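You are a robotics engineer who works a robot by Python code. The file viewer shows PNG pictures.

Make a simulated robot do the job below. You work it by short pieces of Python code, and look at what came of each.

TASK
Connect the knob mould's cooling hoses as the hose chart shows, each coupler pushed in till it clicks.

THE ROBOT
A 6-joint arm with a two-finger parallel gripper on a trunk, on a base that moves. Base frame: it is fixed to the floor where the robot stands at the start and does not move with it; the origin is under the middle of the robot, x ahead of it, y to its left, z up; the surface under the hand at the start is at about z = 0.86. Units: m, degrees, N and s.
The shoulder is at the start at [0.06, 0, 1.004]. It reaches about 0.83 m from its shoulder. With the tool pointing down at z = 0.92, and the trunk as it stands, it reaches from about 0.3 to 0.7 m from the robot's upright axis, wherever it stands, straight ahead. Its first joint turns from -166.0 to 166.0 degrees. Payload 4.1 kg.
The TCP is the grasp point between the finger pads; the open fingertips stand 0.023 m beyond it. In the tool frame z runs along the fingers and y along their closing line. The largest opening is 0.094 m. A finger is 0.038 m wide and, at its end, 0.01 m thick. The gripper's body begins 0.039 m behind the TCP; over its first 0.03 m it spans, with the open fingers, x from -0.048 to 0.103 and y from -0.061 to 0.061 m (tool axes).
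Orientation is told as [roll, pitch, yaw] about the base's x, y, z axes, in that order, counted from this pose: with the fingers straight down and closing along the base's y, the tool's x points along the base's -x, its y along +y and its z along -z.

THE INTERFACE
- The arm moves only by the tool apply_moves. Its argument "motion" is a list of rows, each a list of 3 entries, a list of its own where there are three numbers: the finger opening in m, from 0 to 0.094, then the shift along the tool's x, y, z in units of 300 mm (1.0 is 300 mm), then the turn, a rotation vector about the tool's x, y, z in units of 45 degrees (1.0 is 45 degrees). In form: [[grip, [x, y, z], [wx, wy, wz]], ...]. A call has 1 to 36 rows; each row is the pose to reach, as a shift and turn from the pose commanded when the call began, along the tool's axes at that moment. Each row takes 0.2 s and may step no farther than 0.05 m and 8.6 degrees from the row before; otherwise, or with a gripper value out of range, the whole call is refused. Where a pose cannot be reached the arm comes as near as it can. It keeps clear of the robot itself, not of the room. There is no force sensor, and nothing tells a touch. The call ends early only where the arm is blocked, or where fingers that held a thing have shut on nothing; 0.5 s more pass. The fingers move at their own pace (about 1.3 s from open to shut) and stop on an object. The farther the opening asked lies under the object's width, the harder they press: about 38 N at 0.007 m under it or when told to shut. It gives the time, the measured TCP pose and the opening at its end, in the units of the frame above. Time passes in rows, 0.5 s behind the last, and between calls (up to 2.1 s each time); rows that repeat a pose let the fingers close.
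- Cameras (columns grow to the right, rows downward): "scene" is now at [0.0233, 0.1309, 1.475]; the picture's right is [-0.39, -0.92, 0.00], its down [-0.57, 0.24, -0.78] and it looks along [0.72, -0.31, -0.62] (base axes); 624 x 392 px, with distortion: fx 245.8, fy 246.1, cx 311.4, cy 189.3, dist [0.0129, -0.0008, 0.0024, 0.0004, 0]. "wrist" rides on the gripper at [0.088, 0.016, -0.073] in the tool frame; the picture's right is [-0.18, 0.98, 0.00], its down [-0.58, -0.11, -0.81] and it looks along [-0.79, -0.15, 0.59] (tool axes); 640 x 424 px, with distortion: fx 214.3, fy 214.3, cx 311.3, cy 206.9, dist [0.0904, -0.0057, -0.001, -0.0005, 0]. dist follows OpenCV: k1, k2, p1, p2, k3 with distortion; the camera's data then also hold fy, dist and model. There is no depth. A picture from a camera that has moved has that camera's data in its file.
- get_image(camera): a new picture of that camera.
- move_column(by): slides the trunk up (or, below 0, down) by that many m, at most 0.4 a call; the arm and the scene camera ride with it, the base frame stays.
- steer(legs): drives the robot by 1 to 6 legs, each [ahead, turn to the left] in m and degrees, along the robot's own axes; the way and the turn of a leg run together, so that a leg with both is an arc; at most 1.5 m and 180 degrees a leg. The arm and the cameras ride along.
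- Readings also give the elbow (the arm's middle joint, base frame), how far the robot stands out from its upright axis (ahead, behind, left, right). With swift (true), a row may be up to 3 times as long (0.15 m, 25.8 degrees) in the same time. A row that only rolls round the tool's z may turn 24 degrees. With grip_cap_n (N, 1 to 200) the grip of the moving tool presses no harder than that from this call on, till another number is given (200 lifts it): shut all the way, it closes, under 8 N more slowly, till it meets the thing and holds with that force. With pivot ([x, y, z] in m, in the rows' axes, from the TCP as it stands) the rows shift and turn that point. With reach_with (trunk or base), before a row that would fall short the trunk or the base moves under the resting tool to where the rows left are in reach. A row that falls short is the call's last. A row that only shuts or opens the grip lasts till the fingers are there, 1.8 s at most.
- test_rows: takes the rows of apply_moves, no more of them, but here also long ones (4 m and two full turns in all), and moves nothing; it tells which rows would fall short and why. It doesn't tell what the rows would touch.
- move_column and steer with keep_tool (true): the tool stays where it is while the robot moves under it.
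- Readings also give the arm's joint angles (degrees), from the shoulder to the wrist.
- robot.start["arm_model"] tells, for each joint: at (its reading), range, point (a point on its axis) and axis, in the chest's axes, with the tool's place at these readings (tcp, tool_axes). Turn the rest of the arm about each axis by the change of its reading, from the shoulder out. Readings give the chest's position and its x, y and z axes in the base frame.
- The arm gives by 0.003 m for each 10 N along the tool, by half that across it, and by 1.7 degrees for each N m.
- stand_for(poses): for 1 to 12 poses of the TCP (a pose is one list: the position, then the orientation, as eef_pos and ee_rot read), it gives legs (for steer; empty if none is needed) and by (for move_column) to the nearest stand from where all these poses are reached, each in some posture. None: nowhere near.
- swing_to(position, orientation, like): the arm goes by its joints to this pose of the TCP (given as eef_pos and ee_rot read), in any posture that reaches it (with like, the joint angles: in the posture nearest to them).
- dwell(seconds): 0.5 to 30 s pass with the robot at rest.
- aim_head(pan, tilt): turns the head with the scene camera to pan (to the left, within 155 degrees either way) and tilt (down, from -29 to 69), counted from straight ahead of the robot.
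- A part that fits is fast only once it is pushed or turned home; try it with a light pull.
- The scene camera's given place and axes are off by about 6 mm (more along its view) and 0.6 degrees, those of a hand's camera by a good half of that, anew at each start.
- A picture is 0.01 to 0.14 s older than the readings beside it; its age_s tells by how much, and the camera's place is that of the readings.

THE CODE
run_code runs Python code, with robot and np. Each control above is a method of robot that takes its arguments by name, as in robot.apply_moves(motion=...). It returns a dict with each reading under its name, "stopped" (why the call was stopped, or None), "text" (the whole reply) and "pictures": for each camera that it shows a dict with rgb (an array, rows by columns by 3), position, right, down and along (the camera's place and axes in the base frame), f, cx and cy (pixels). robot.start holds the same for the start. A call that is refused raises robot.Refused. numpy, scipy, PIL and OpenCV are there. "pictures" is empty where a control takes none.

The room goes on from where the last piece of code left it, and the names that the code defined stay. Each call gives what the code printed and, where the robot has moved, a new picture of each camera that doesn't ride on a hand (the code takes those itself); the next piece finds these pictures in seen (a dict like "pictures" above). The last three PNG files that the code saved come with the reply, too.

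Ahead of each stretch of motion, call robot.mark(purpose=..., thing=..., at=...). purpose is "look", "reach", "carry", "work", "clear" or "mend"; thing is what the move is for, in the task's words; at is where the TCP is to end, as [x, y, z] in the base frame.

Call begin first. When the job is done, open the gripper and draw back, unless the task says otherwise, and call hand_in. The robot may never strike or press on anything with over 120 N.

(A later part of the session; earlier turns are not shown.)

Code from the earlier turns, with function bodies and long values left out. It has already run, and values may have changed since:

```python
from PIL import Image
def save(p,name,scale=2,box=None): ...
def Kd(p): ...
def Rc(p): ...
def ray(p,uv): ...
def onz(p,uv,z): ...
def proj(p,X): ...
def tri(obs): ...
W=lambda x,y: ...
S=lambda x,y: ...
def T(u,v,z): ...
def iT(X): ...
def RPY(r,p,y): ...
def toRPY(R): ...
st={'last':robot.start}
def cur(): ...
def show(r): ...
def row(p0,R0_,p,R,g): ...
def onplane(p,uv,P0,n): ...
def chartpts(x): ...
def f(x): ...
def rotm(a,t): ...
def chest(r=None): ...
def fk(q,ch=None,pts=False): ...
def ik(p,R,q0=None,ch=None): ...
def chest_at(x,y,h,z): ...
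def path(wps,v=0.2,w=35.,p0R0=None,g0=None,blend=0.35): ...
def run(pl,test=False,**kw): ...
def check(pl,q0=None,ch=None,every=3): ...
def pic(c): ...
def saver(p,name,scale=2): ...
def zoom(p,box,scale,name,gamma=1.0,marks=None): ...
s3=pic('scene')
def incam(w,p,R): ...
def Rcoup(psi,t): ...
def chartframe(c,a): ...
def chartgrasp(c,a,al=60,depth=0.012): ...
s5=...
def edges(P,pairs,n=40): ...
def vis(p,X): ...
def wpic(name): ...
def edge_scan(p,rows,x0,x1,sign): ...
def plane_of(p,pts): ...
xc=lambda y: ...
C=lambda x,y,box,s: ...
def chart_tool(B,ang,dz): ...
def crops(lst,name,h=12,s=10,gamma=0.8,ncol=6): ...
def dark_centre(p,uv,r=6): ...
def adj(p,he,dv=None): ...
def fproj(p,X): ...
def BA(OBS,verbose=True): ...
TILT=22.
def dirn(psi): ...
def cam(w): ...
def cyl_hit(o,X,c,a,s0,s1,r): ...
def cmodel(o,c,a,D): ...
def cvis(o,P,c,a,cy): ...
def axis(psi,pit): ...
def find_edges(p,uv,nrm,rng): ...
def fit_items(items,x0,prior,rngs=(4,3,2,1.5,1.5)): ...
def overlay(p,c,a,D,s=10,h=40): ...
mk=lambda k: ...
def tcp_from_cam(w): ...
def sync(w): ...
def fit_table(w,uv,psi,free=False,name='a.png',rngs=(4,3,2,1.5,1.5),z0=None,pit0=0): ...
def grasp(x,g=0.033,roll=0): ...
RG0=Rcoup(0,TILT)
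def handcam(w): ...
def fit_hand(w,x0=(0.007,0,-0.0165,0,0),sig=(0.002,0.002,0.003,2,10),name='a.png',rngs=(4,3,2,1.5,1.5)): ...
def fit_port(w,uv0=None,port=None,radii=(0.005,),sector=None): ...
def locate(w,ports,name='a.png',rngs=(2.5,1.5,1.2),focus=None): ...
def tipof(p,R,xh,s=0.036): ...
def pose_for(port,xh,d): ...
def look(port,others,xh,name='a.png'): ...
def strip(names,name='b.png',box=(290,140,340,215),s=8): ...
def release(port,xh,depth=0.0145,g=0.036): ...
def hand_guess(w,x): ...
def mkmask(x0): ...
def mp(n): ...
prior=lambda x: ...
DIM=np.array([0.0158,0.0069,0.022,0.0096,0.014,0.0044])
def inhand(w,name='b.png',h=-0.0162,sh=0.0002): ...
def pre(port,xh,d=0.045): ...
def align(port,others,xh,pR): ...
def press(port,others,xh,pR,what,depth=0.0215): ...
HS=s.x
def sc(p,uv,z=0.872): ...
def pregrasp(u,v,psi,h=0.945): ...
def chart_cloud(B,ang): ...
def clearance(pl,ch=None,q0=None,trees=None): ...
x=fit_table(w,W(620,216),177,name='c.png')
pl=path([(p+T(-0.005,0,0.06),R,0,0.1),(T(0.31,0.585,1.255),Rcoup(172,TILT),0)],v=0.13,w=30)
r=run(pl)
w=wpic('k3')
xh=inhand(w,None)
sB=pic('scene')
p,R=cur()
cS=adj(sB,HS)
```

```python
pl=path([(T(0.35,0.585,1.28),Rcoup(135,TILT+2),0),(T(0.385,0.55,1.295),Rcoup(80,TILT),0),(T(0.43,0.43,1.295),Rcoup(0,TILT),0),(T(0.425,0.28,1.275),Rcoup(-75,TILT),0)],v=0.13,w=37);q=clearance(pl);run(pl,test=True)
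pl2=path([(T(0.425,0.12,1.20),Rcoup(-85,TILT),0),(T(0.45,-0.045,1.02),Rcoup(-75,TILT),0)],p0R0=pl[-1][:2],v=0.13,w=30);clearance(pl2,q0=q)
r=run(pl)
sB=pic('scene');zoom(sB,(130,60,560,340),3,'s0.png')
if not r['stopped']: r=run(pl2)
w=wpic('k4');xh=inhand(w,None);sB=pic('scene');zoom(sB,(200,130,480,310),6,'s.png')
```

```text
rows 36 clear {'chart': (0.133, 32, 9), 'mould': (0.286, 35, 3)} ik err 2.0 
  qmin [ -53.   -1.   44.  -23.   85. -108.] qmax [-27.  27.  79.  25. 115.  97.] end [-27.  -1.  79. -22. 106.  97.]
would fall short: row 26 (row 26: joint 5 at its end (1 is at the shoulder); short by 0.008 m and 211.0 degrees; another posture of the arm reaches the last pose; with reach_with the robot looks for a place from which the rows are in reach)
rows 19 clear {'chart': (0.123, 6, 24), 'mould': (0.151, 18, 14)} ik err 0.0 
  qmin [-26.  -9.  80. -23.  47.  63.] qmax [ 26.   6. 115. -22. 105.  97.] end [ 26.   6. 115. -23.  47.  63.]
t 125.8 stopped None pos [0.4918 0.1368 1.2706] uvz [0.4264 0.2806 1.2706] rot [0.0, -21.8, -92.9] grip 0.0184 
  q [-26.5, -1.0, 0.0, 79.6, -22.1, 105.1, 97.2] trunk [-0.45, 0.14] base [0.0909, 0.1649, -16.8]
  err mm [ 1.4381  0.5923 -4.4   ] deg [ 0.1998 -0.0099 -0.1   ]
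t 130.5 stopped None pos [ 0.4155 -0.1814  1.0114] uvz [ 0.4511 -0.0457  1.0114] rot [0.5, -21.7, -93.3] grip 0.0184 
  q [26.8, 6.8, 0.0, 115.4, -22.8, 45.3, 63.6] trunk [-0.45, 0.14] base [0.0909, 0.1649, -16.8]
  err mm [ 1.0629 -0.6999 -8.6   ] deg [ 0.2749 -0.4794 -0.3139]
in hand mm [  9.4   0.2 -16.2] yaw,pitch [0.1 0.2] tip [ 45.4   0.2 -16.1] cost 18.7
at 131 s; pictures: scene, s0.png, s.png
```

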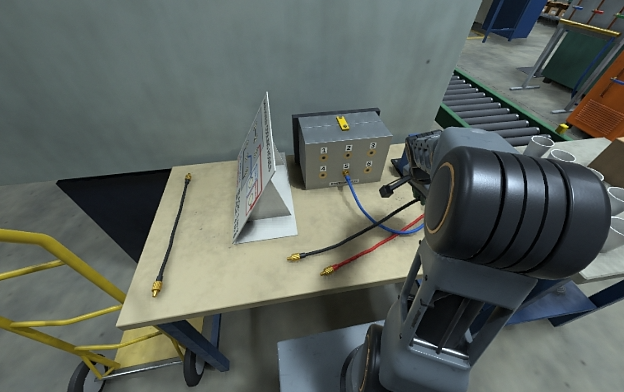

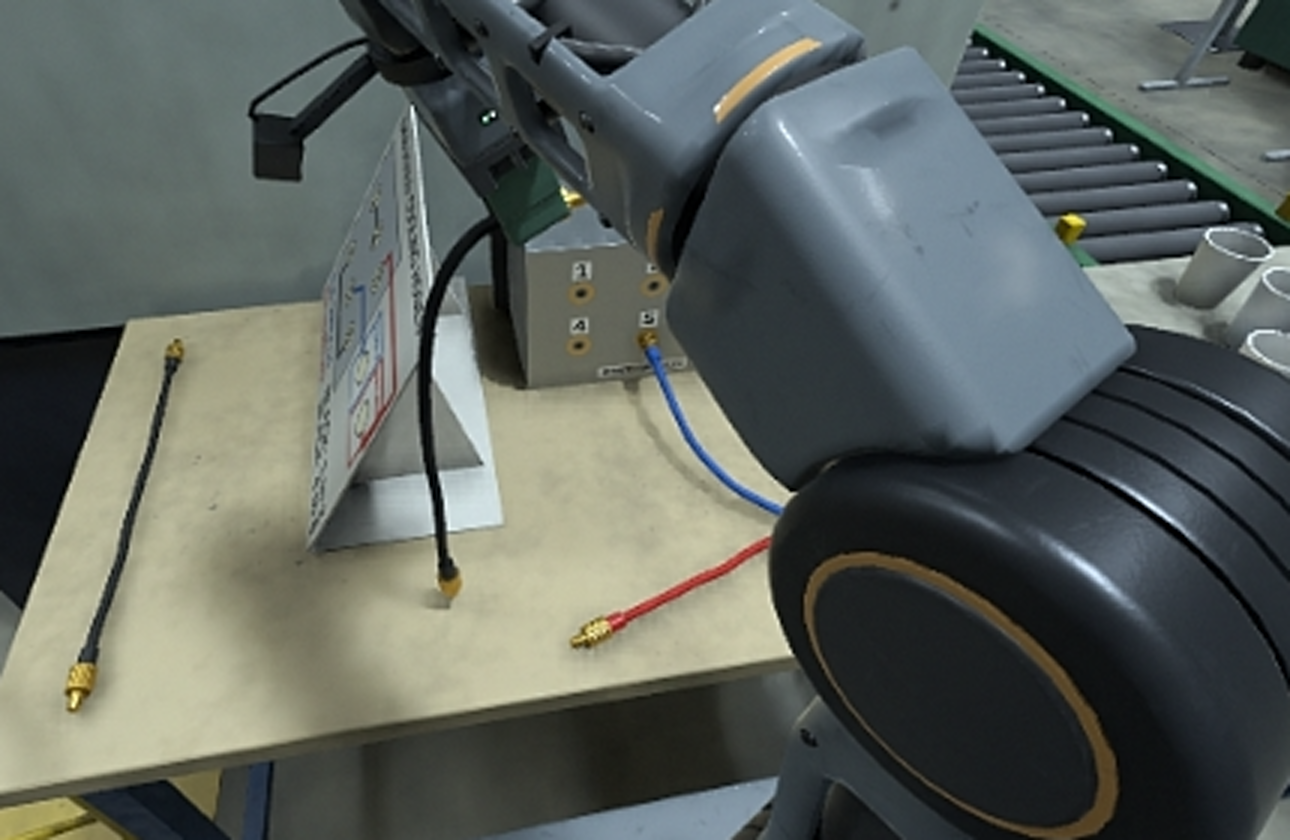

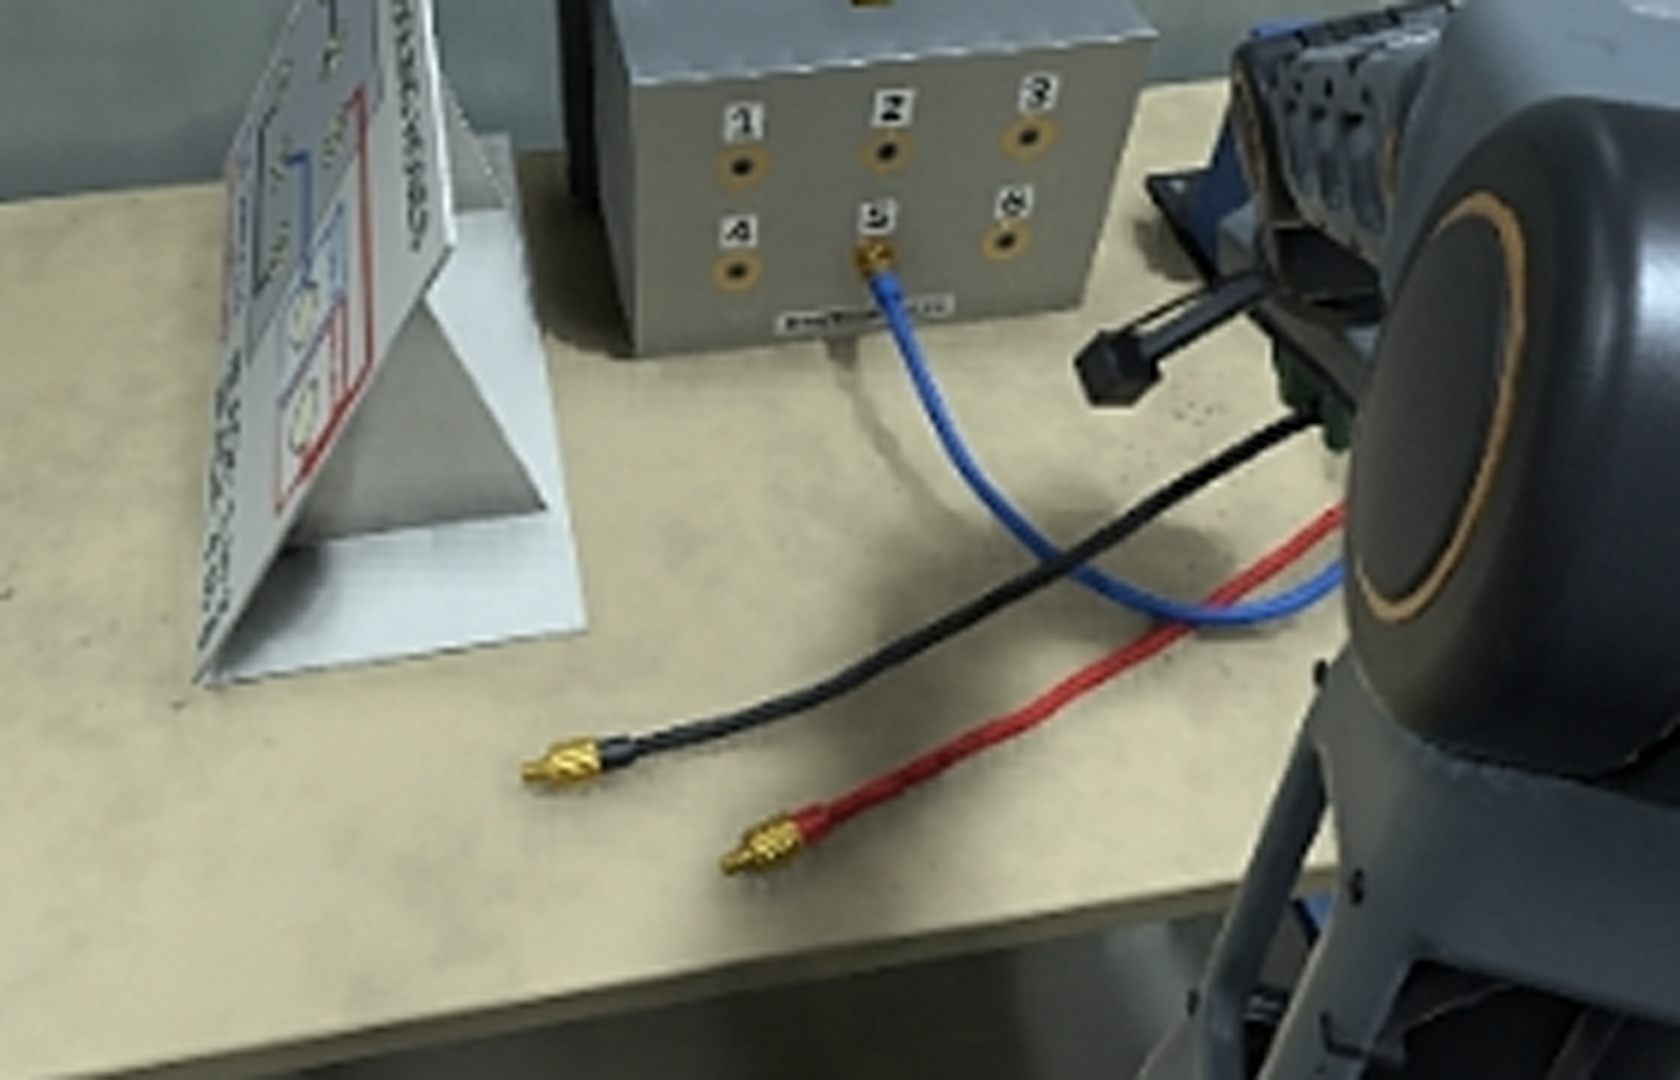

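```python
sync(w)
pl=path([(T(0.52,-0.01,0.98),Rcoup(-30,TILT),0),(pre('6',xh),RG0,0)],v=0.11,w=30);clearance(pl)
r=run(pl)
w=wpic('k5');save(w,'w.png');xh=inhand(w);p,R=locate(w,list('64'),rngs=(3.5,2,1.5,1.2))
```

```text
cmd-cam [-1.5544  2.1779  7.9394] [-0.3452  0.3863  0.1692] read-cam [-0.4915  1.478  -0.6606]
rows 15 clear {'chart': (0.233, 14, 38), 'mould': (0.066, 14, 14)} ik err 0.0 
  qmin [ 21.   7. 107. -23.  30. -32.] qmax [ 27.  23. 115.  15.  45.  62.] end [ 21.  23. 107.  15.  30. -32.]
t 133.8 stopped None pos [ 0.5531 -0.143   0.942 ] uvz [0.5703 0.0329 0.942 ] rot [-0.3, -22.0, -17.7] grip 0.0184 
  q [20.5, 22.8, 0.0, 106.9, 14.1, 30.1, -30.9] trunk [-0.45, 0.14] base [0.0909, 0.1649, -16.8]
  err mm [-0.5727  2.855   0.3284] deg [-0.2649  0.0848 -0.0124]
in hand mm [  9.8   0.3 -16.1] yaw,pitch [ 0.  -0.6] tip [ 45.8   0.3 -16.5] cost 12.7
locate: shift mm [0.69 0.01 0.7 ] tcp [0.5713 0.0327 0.9429] read [0.5703 0.0329 0.942 ] cost 3.8 n 188
at 134 s; pictures: scene, w.png, b.png, a.png
```

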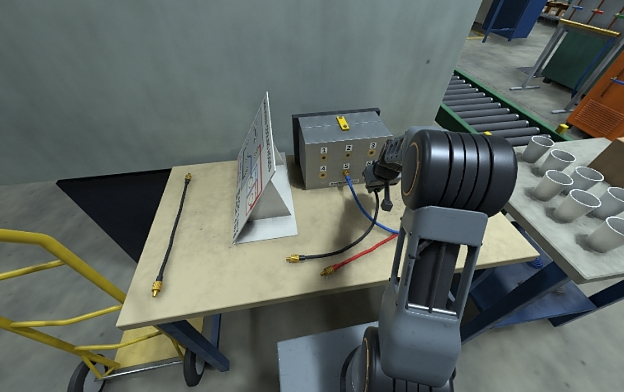

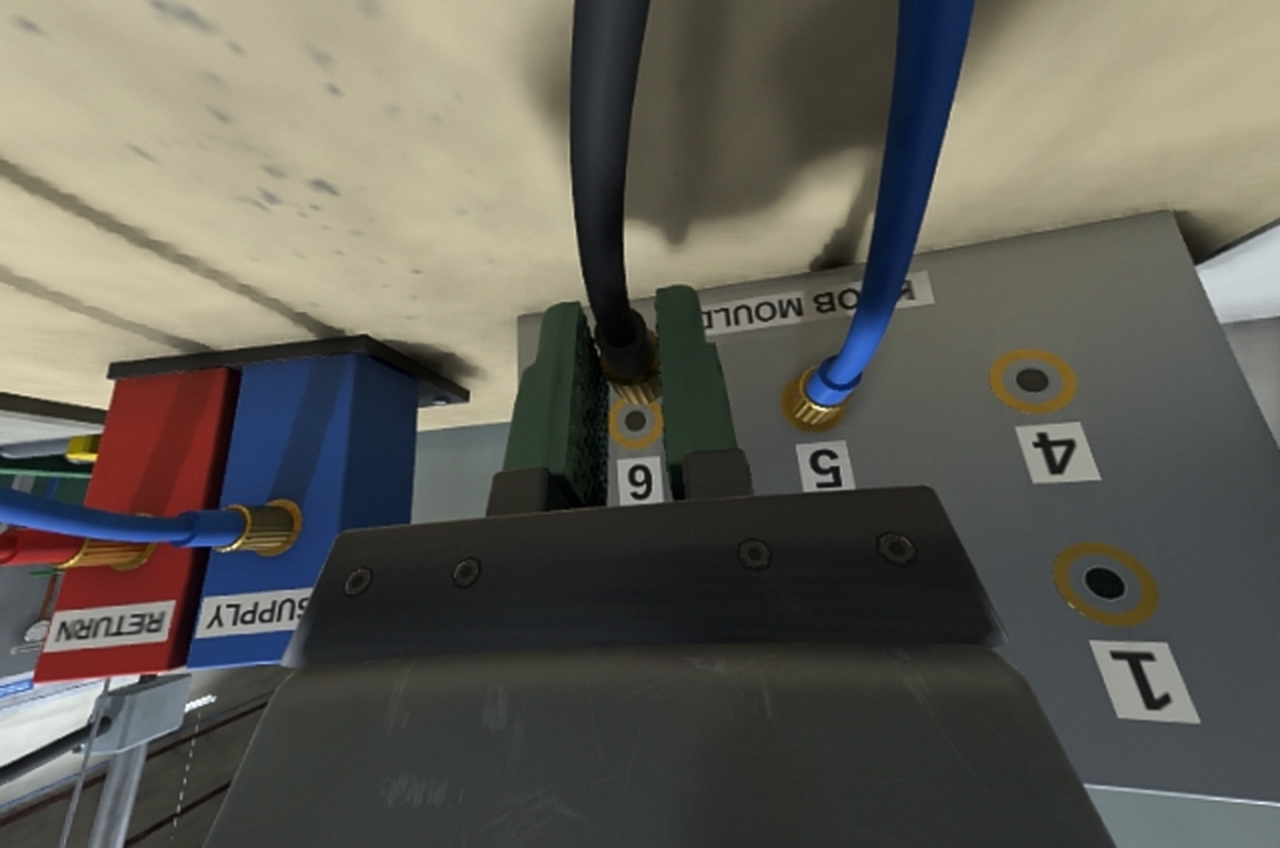

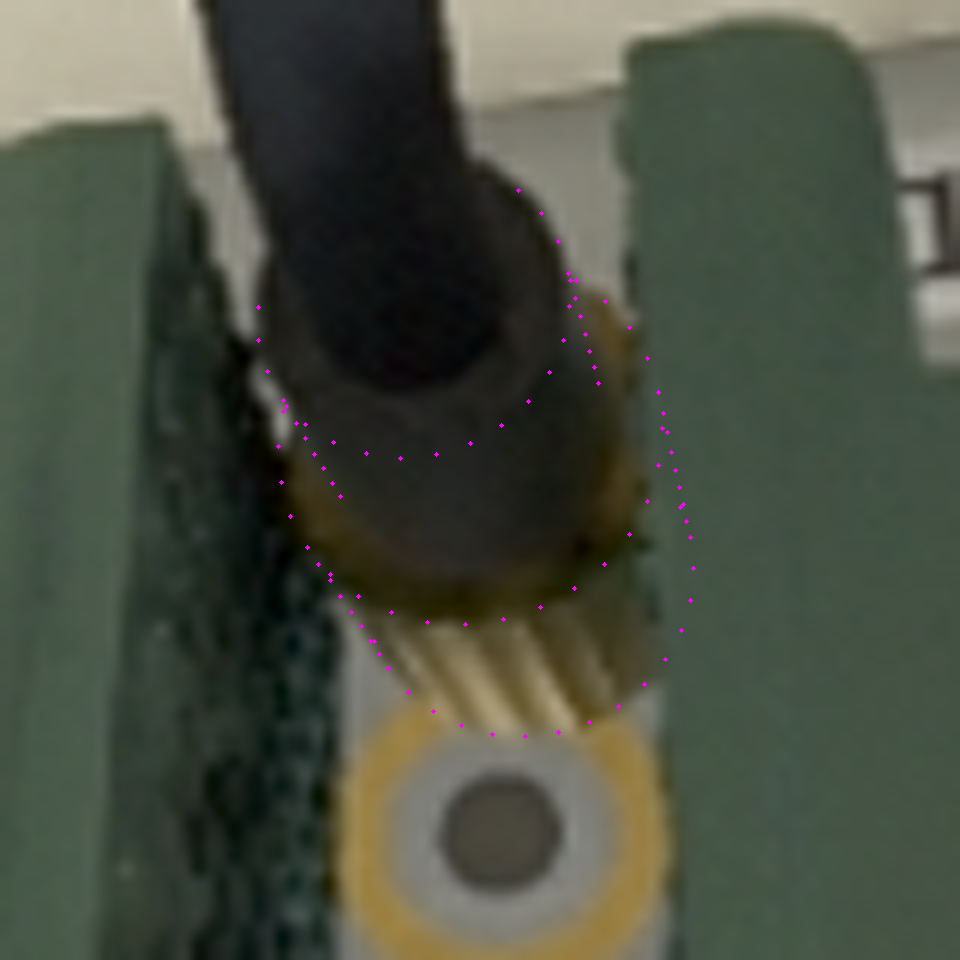

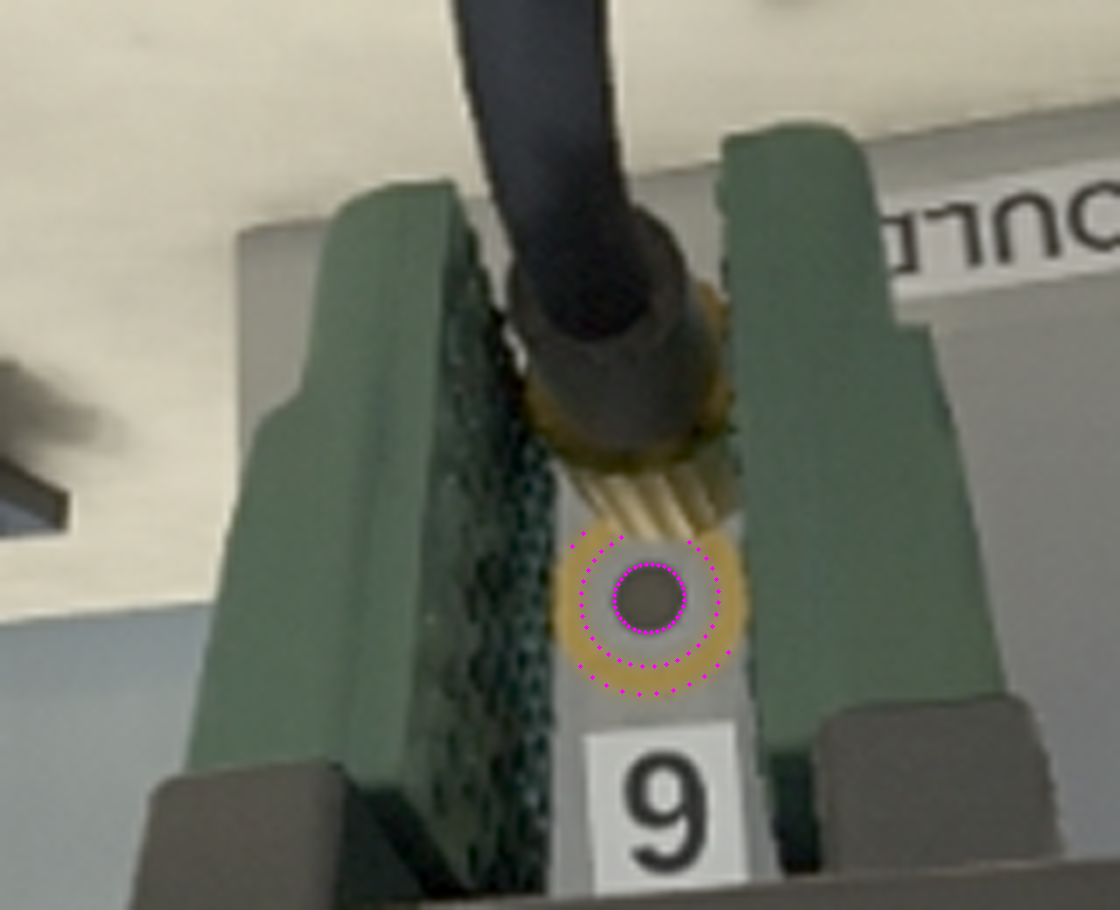

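```python
pR,e=align('6','41',xh,(p,R))
if np.hypot(e[1],e[2])<1.6: print(press('6','41',xh,pR,'black hose coupler into port 6'))
```

```text
t 135.4 stopped None pos [ 0.5864 -0.1644  0.9421] uvz [0.6086 0.0227 0.9421] rot [0.1, -22.8, -18.1] grip 0.0184 
  q [20.4, 28.7, 0.0, 97.8, 14.2, 32.7, -30.0] trunk [-0.45, 0.14] base [0.0909, 0.1649, -16.8]
  err mm [-1.6274 -0.2618 -1.3207] deg [ 0.0378 -0.1814 -0.0039]
locate: shift mm [-0.72 -0.08  0.13] tcp [0.609  0.0224 0.9425] read [0.6086 0.0227 0.9421] cost 5.9 n 173
tip-port mm [-6.17 -0.41 -0.78] axis [ 1.     -0.0028  0.0033] lag mm [1.22 0.55 0.93]
t 136.9 stopped None pos [ 0.5982 -0.1674  0.944 ] uvz [0.6207 0.0235 0.944 ] rot [-0.3, -22.3, -18.1] grip 0.0184 
  q [19.6, 30.6, 0.0, 94.4, 11.8, 34.2, -27.1] trunk [-0.45, 0.14] base [0.0908, 0.1649, -16.8]
  err mm [-2.4752  0.489   0.5793] deg [-0.1583  0.4085 -0.1572]
locate: shift mm [-0.05 -0.65  0.43] tcp [0.6213 0.0225 0.9432] read [0.6207 0.0235 0.944 ] cost 4.0 n 110
tip-port mm [ 5.96 -0.6  -0.45] axis [ 1.     -0.0059 -0.0057] lag mm [1.94 0.45 0.18]
t 138.4 stopped None pos [ 0.6085 -0.1718  0.9432] uvz [0.6319 0.0224 0.9432] rot [-0.3, -21.8, -18.0] grip 0.0184 
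  q [19.2, 32.4, 0.0, 91.4, 11.0, 35.9, -26.1] trunk [-0.45, 0.14] base [0.0908, 0.1649, -16.8]
  err mm [-4.8232 -0.5517 -0.2207] deg [-0.0043  0.884  -0.056 ]
locate: shift mm [-0.47 -0.29  0.31] tcp [0.6305 0.0229 0.9436] read [0.6319 0.0224 0.9432] cost 2.7 n 69
tip-port mm [15.01 -0.14 -0.48] axis [ 0.9999 -0.0053 -0.0141] lag mm [ 6.26  0.04 -0.16]
t 139.6 stopped None pos [ 0.6083 -0.1715  0.943 ] uvz [0.6316 0.0227 0.943 ] rot [-0.4, -22.8, -18.0] grip 0.0184 
  q [19.3, 31.5, 0.0, 93.0, 11.8, 34.2, -26.9] trunk [-0.45, 0.14] base [0.0911, 0.1648, -16.8]
  err mm [ 4.3819 -0.3272 -0.4207] deg [-0.4006 -0.0387 -0.0971]
locate: shift mm [-0.81 -0.07 -0.3 ] tcp [0.6304 0.0234 0.9436] read [0.6316 0.0227 0.943 ] cost 1.5 n 64
tip-port mm [15.2   0.16  0.3 ] axis [ 1.     -0.0073  0.0028] lag mm [-3.14 -0.42 -0.17]
True
at 140 s; pictures: scene, al.png, a.png, b.png
```

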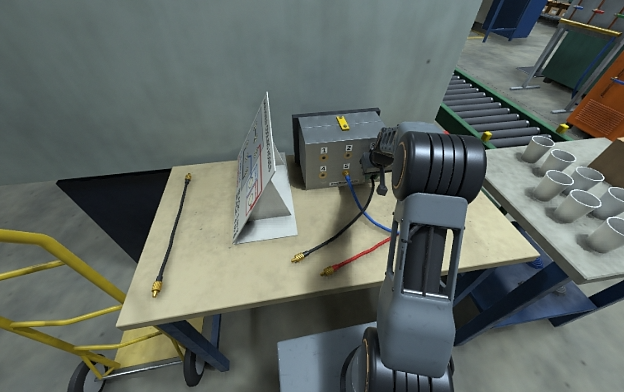

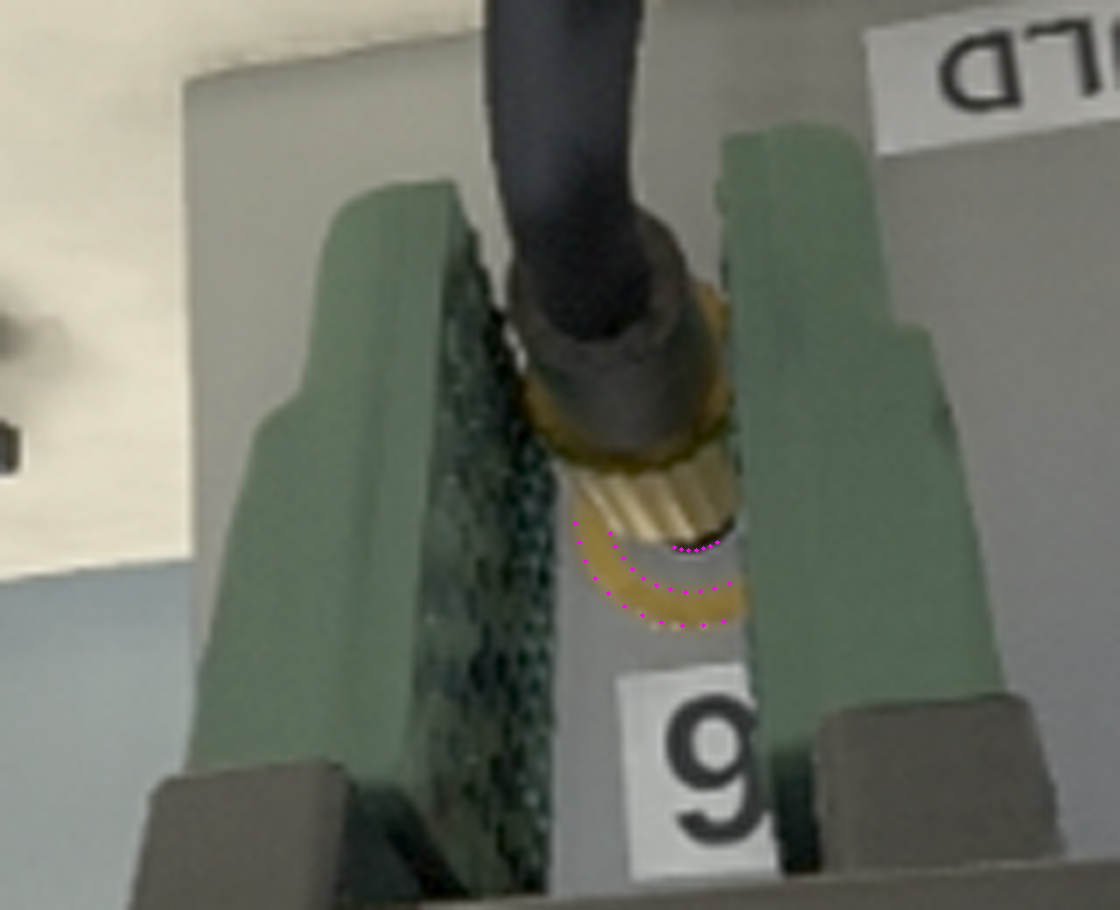

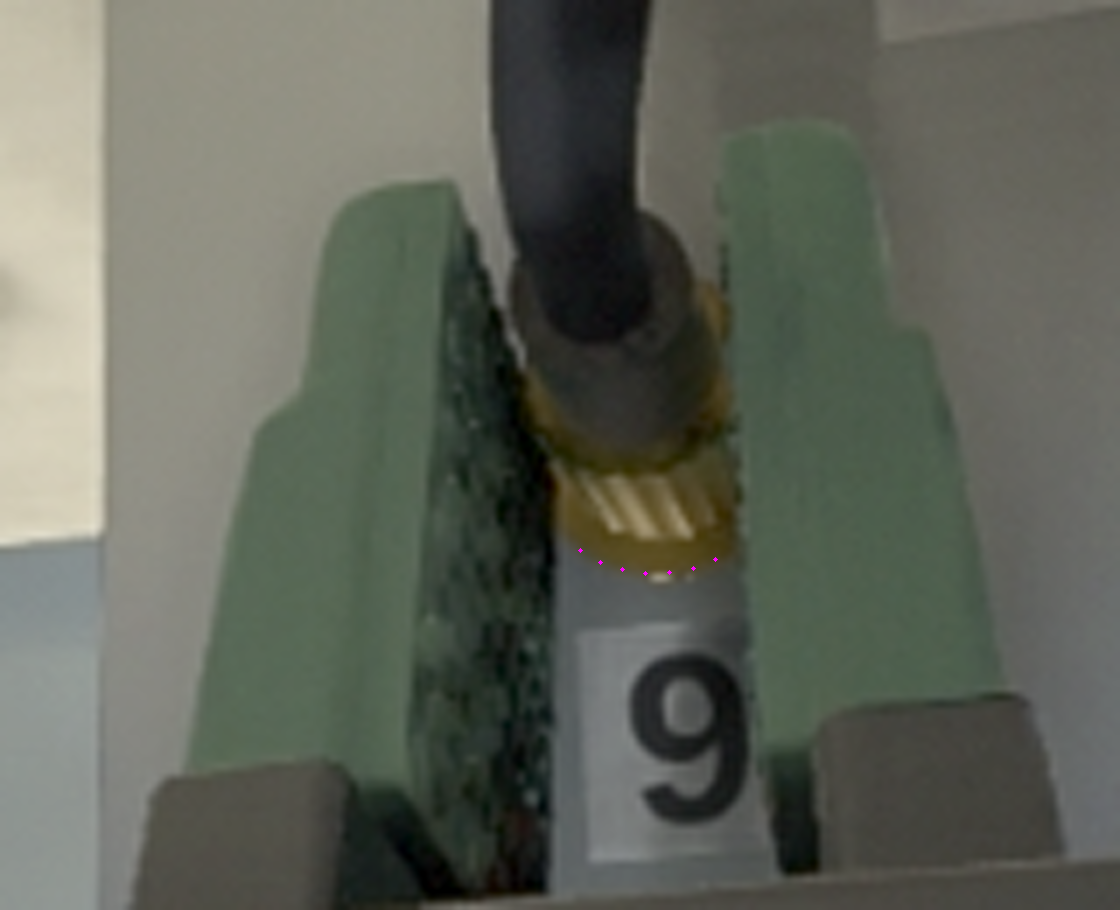

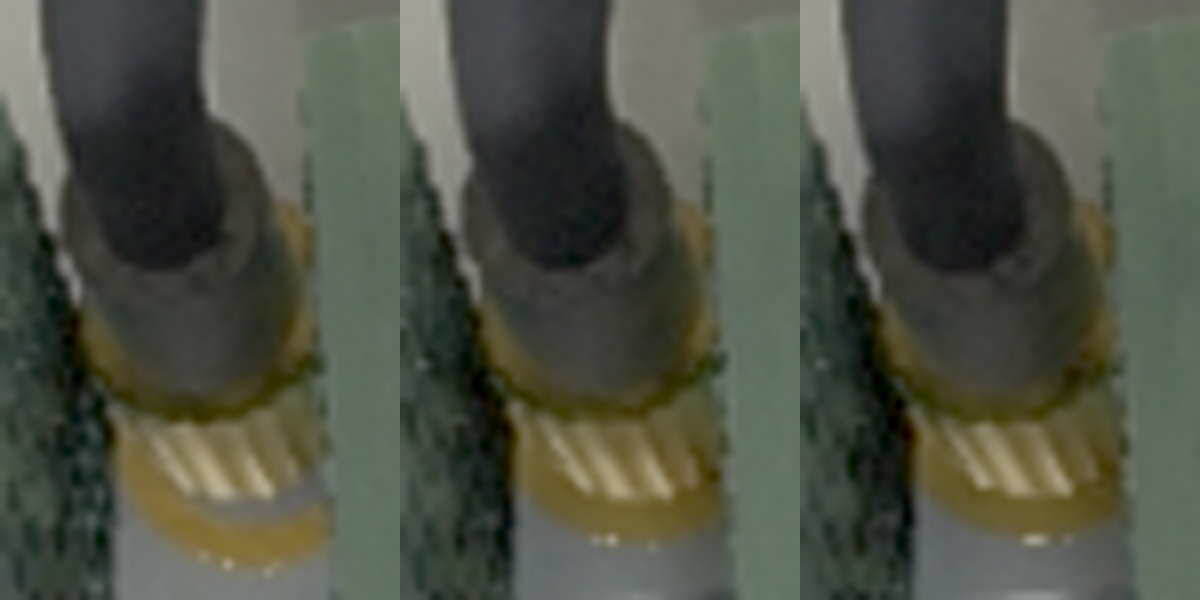

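```python
p,R=release('6',xh,st['depth'])
sB=pic('scene')
def fit_scene(s,rear,tip,name='c.png'):
    c=adj(s,HS);a=sc(s,rear);b=sc(s,tip);psi=np.degrees(np.arctan2(b[1]-a[1],b[0]-a[0]))
    fn=lambda x:(T(x[0],x[1],0.872),axis(x[2],0),DIM)
    x,_=fit_items([(c,fn,None)],[a[0],a[1],psi],lambda x:np.array([(x[2]-psi)/10]),(2,1.5,1.2));print('scene fit',x)
    Image.fromarray(overlay(c,*fn(x),s=16,h=20)).save(name);return x
xs=fit_scene(sB,(302,255.5),(291.5,262))
pl=path([(p+T(-0.03,0,0.05),R,0.036,0.09),(T(0.48,0.16,1.01),Rcoup(60,TILT),0.036),(*pregrasp(*xs),0.036)],v=0.2,w=38)
q=clearance(pl);clearance([(T(xs[0],xs[1],0.888),Rcoup(xs[2],TILT),0)],q0=q)
```

```text
t 140.5 stopped None pos [ 0.6087 -0.1701  0.9422] uvz [0.6316 0.0241 0.9422] rot [-0.4, -22.5, -18.0] grip 0.0365 
  q [19.2, 32.0, 0.0, 92.1, 11.4, 34.9, -26.3] trunk [-0.45, 0.14] base [0.0908, 0.1649, -16.8]
  err mm [ 1.1518  1.1281 -1.2207] deg [-0.3081  0.2467 -0.0961]
scene fit [  0.4027   0.2914 112.2173]
rows 21 clear {'chart': (0.072, 20, 6), 'mould': (0.009, 0, 14)} ik err 0.0 
  qmin [  -4.    5.   92.   12.   35. -125.] qmax [ 20.  31. 127.  27.  55. -27.] end [  -4.    8.  127.   26.   55. -125.]
rows 1 clear {'chart': (0.036, 0, 6), 'mould': (0.179, 0, 41)} ik err 0.0 
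  qmin [  -7.   16.  130.   31.   44. -129.] qmax [  -7.   16.  130.   31.   44. -129.] end [  -7.   16.  130.   31.   44. -129.]
at 141 s; pictures: scene, c.png
```

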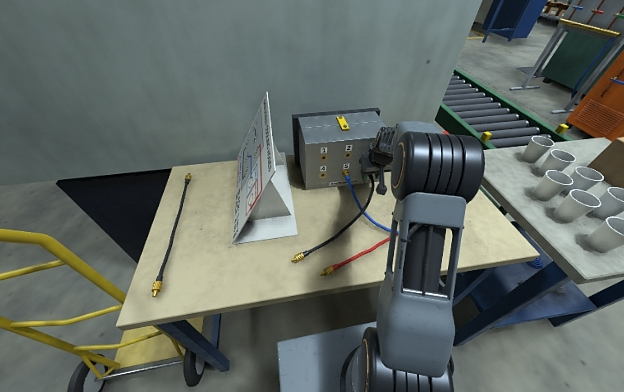

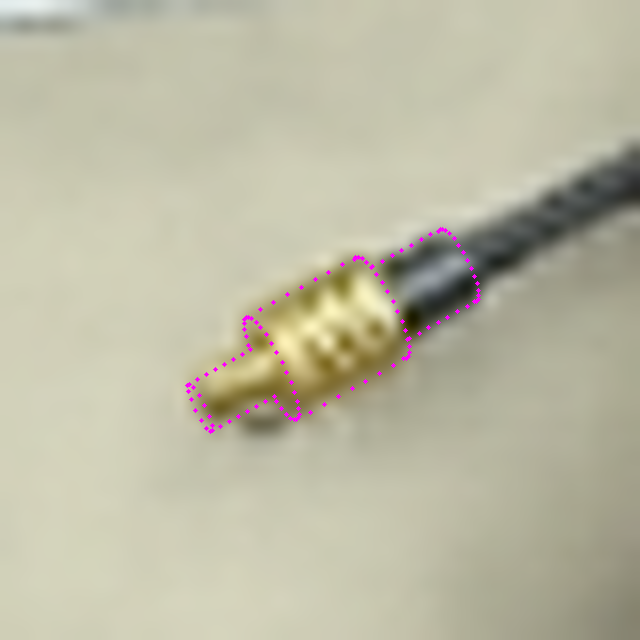

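```python
robot.mark(purpose='reach',thing='black hose free coupler',at=T(xs[0],xs[1],0.888).tolist())
r=run(pl)
w=wpic('k6');save(w,'w.png')
uv=fproj(cam(w),T(xs[0],xs[1],0.872))[0]
fit_table(w,uv,xs[2],free=True,name='d.png',rngs=(6,4,3,2,1.5))
x=fit_table(w,uv,xs[2],name='c.png',rngs=(6,4,3,2,1.5))
```

```text
t 145.3 stopped None pos [0.4746 0.1345 0.9446] uvz [0.4108 0.2731 0.9446] rot [0.3, -21.9, 94.3] grip 0.0365 
  q [-4.2, 8.6, 0.0, 126.8, 25.8, 54.6, -124.1] trunk [-0.45, 0.14] base [0.0909, 0.1649, -16.8]
  err mm [-0.254   2.0947 -0.4   ] deg [-0.1209  0.2698 -0.0052]
coupler [  0.4026   0.295    0.8682 110.8059   0.5039] cost 26.9
coupler [  0.4038   0.2906   0.8716 110.4889  -0.8825] cost 31.9
at 145 s; pictures: scene, w.png, d.png, c.png
```

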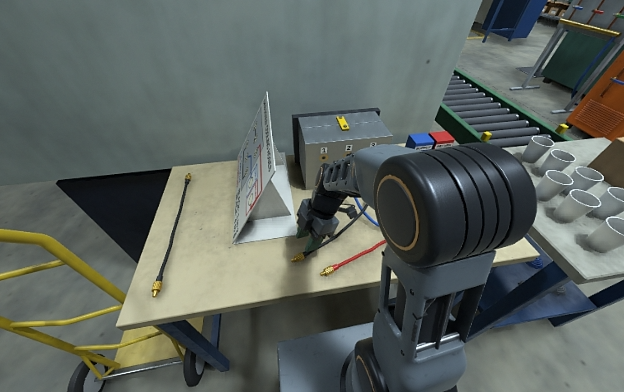

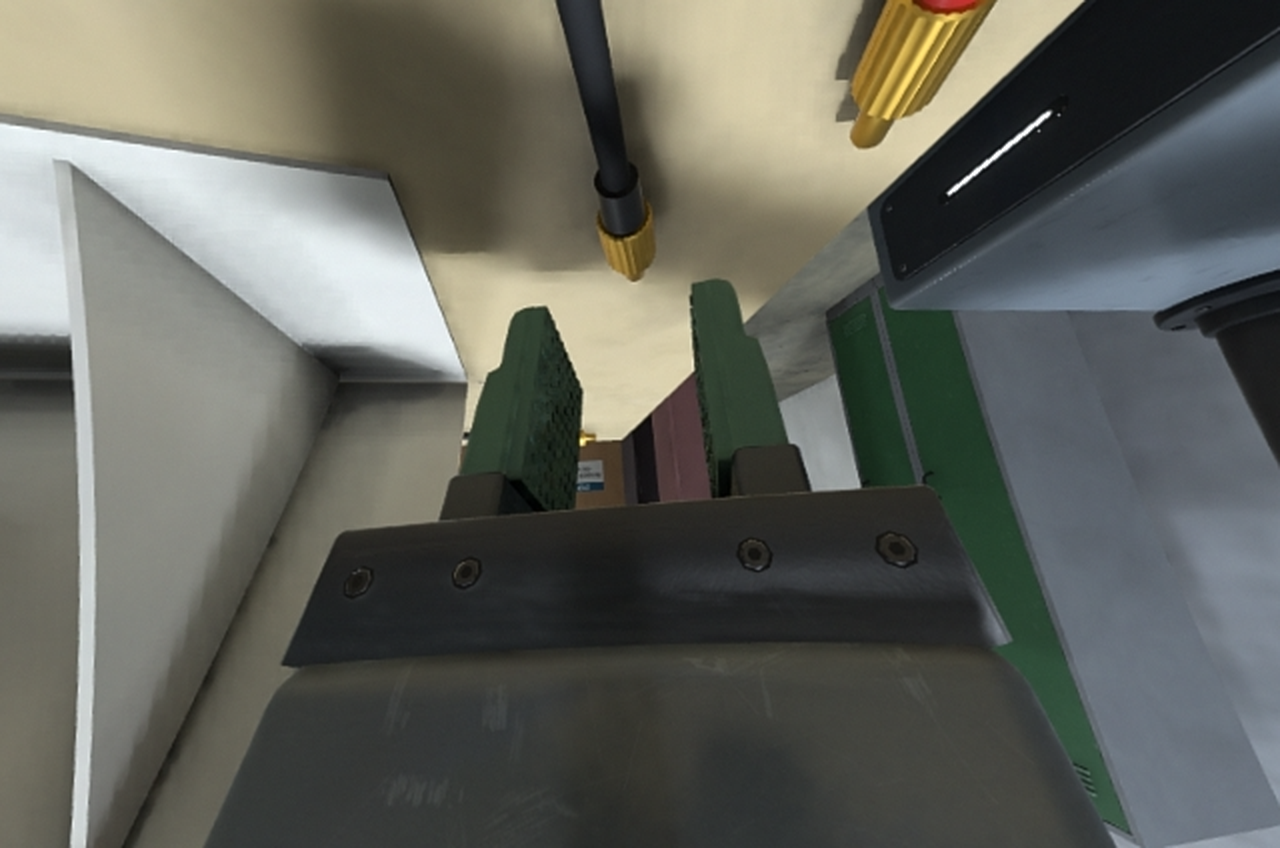

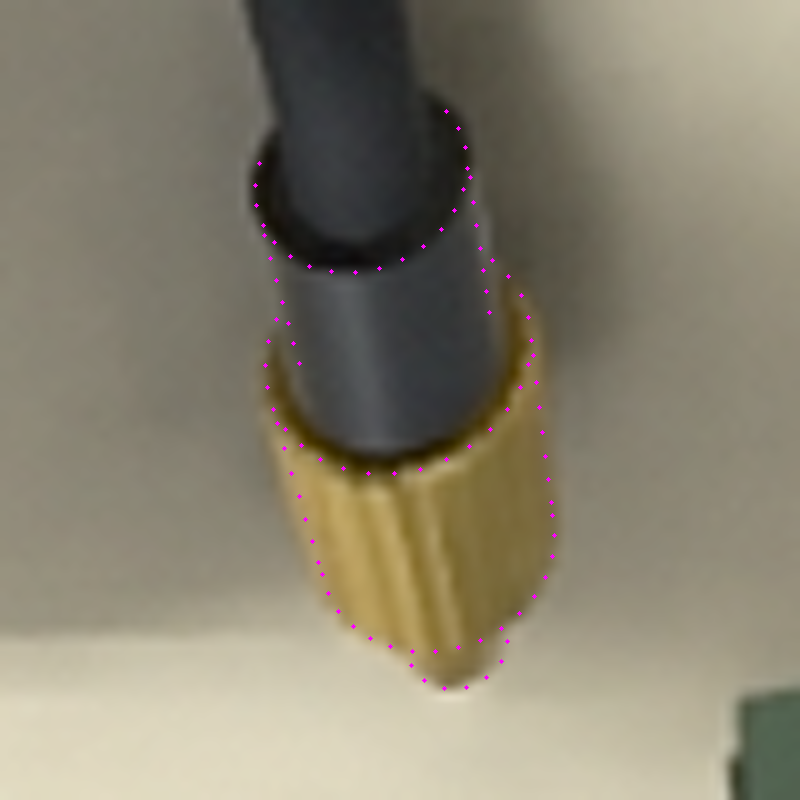

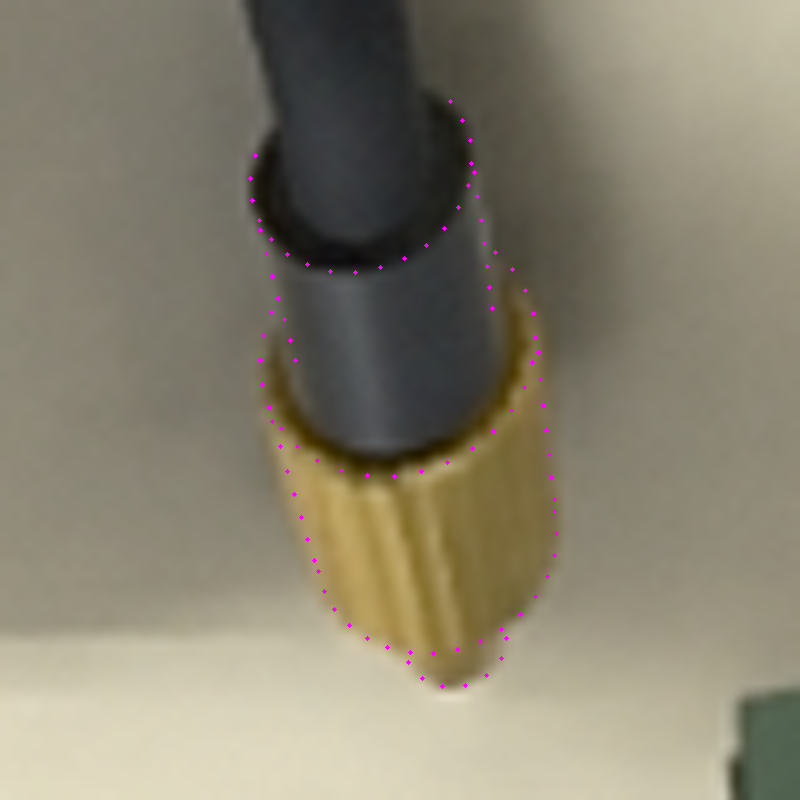

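```python
BACK=0.005
x[4]=0;sync(w)
r=grasp(x)
w=wpic('k7');print(iT(tcp_from_cam(w)[0]));xh=inhand(w,None)
assert 0.017<r['grip_width']<0.02
robot.mark(purpose='carry',thing='black hose coupler to port 4',at=pre('4',xh).tolist())
p,R=st['cmd']
pl=path([(p+T(0.005,-0.008,0.045),R,0,0.08),(T(0.475,0.235,0.965),Rcoup(65,TILT),0),(T(0.545,0.20,0.955),Rcoup(15,TILT),0),(pre('4',xh),RG0,0)],v=0.11,w=30);clearance(pl)
r=run(pl)
w=wpic('k8');save(w,'w.png');xh=inhand(w);p,R=locate(w,list('43'),rngs=(3.5,2,1.5,1.2))
```

```text
cmd-cam [-1.0528 -1.7144  1.361 ] [ 0.1935 -0.3285  0.1134] read-cam [-1.3068  0.3803  0.961 ]
t 147.6 stopped None pos [0.4722 0.1482 0.8884] uvz [0.4043 0.2855 0.8884] rot [-0.3, -22.1, 93.1] grip 0.0185 
  q [-6.3, 15.4, 0.0, 130.6, 31.9, 43.9, -128.8] trunk [-0.45, 0.14] base [0.0909, 0.1649, -16.8]
  err mm [-1.3061 -0.4625  1.2564] deg [ 0.1139 -0.2727  0.2984]
[0.4048 0.2838 0.889 ]
in hand mm [  7.8   0.3 -16. ] yaw,pitch [-0.5  0.1] tip [ 43.8  -0.  -15.9] cost 8.7
rows 24 clear {'chart': (0.035, 0, 6), 'mould': (0.064, 23, 14)} ik err 0.0 
  qmin [  -6.    8.  112.   -1.   26. -128.] qmax [  2.  19. 130.  31.  51.   2.] end [ -0.  19. 112.  -1.  26.   2.]
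t 152.9 stopped None pos [0.6028 0.0059 0.943 ] uvz [0.5721 0.1899 0.943 ] rot [0.3, -22.2, -17.9] grip 0.0185 
  q [-0.1, 18.9, 0.0, 112.7, -0.2, 26.2, 1.1] trunk [-0.45, 0.14] base [0.0909, 0.1649, -16.8]
  err mm [-0.9185  0.2461  1.5101] deg [ 0.2033 -0.2756  0.0129]
in hand mm [  7.7   0.3 -16. ] yaw,pitch [-0.5 -0.5] tip [ 43.7   0.  -16.3] cost 12.1
locate: shift mm [ 0.18 -0.39  0.81] tcp [0.5722 0.1881 0.9436] read [0.5721 0.1899 0.943 ] cost 2.5 n 80
at 153 s; pictures: scene, w.png, b.png, a.png
```

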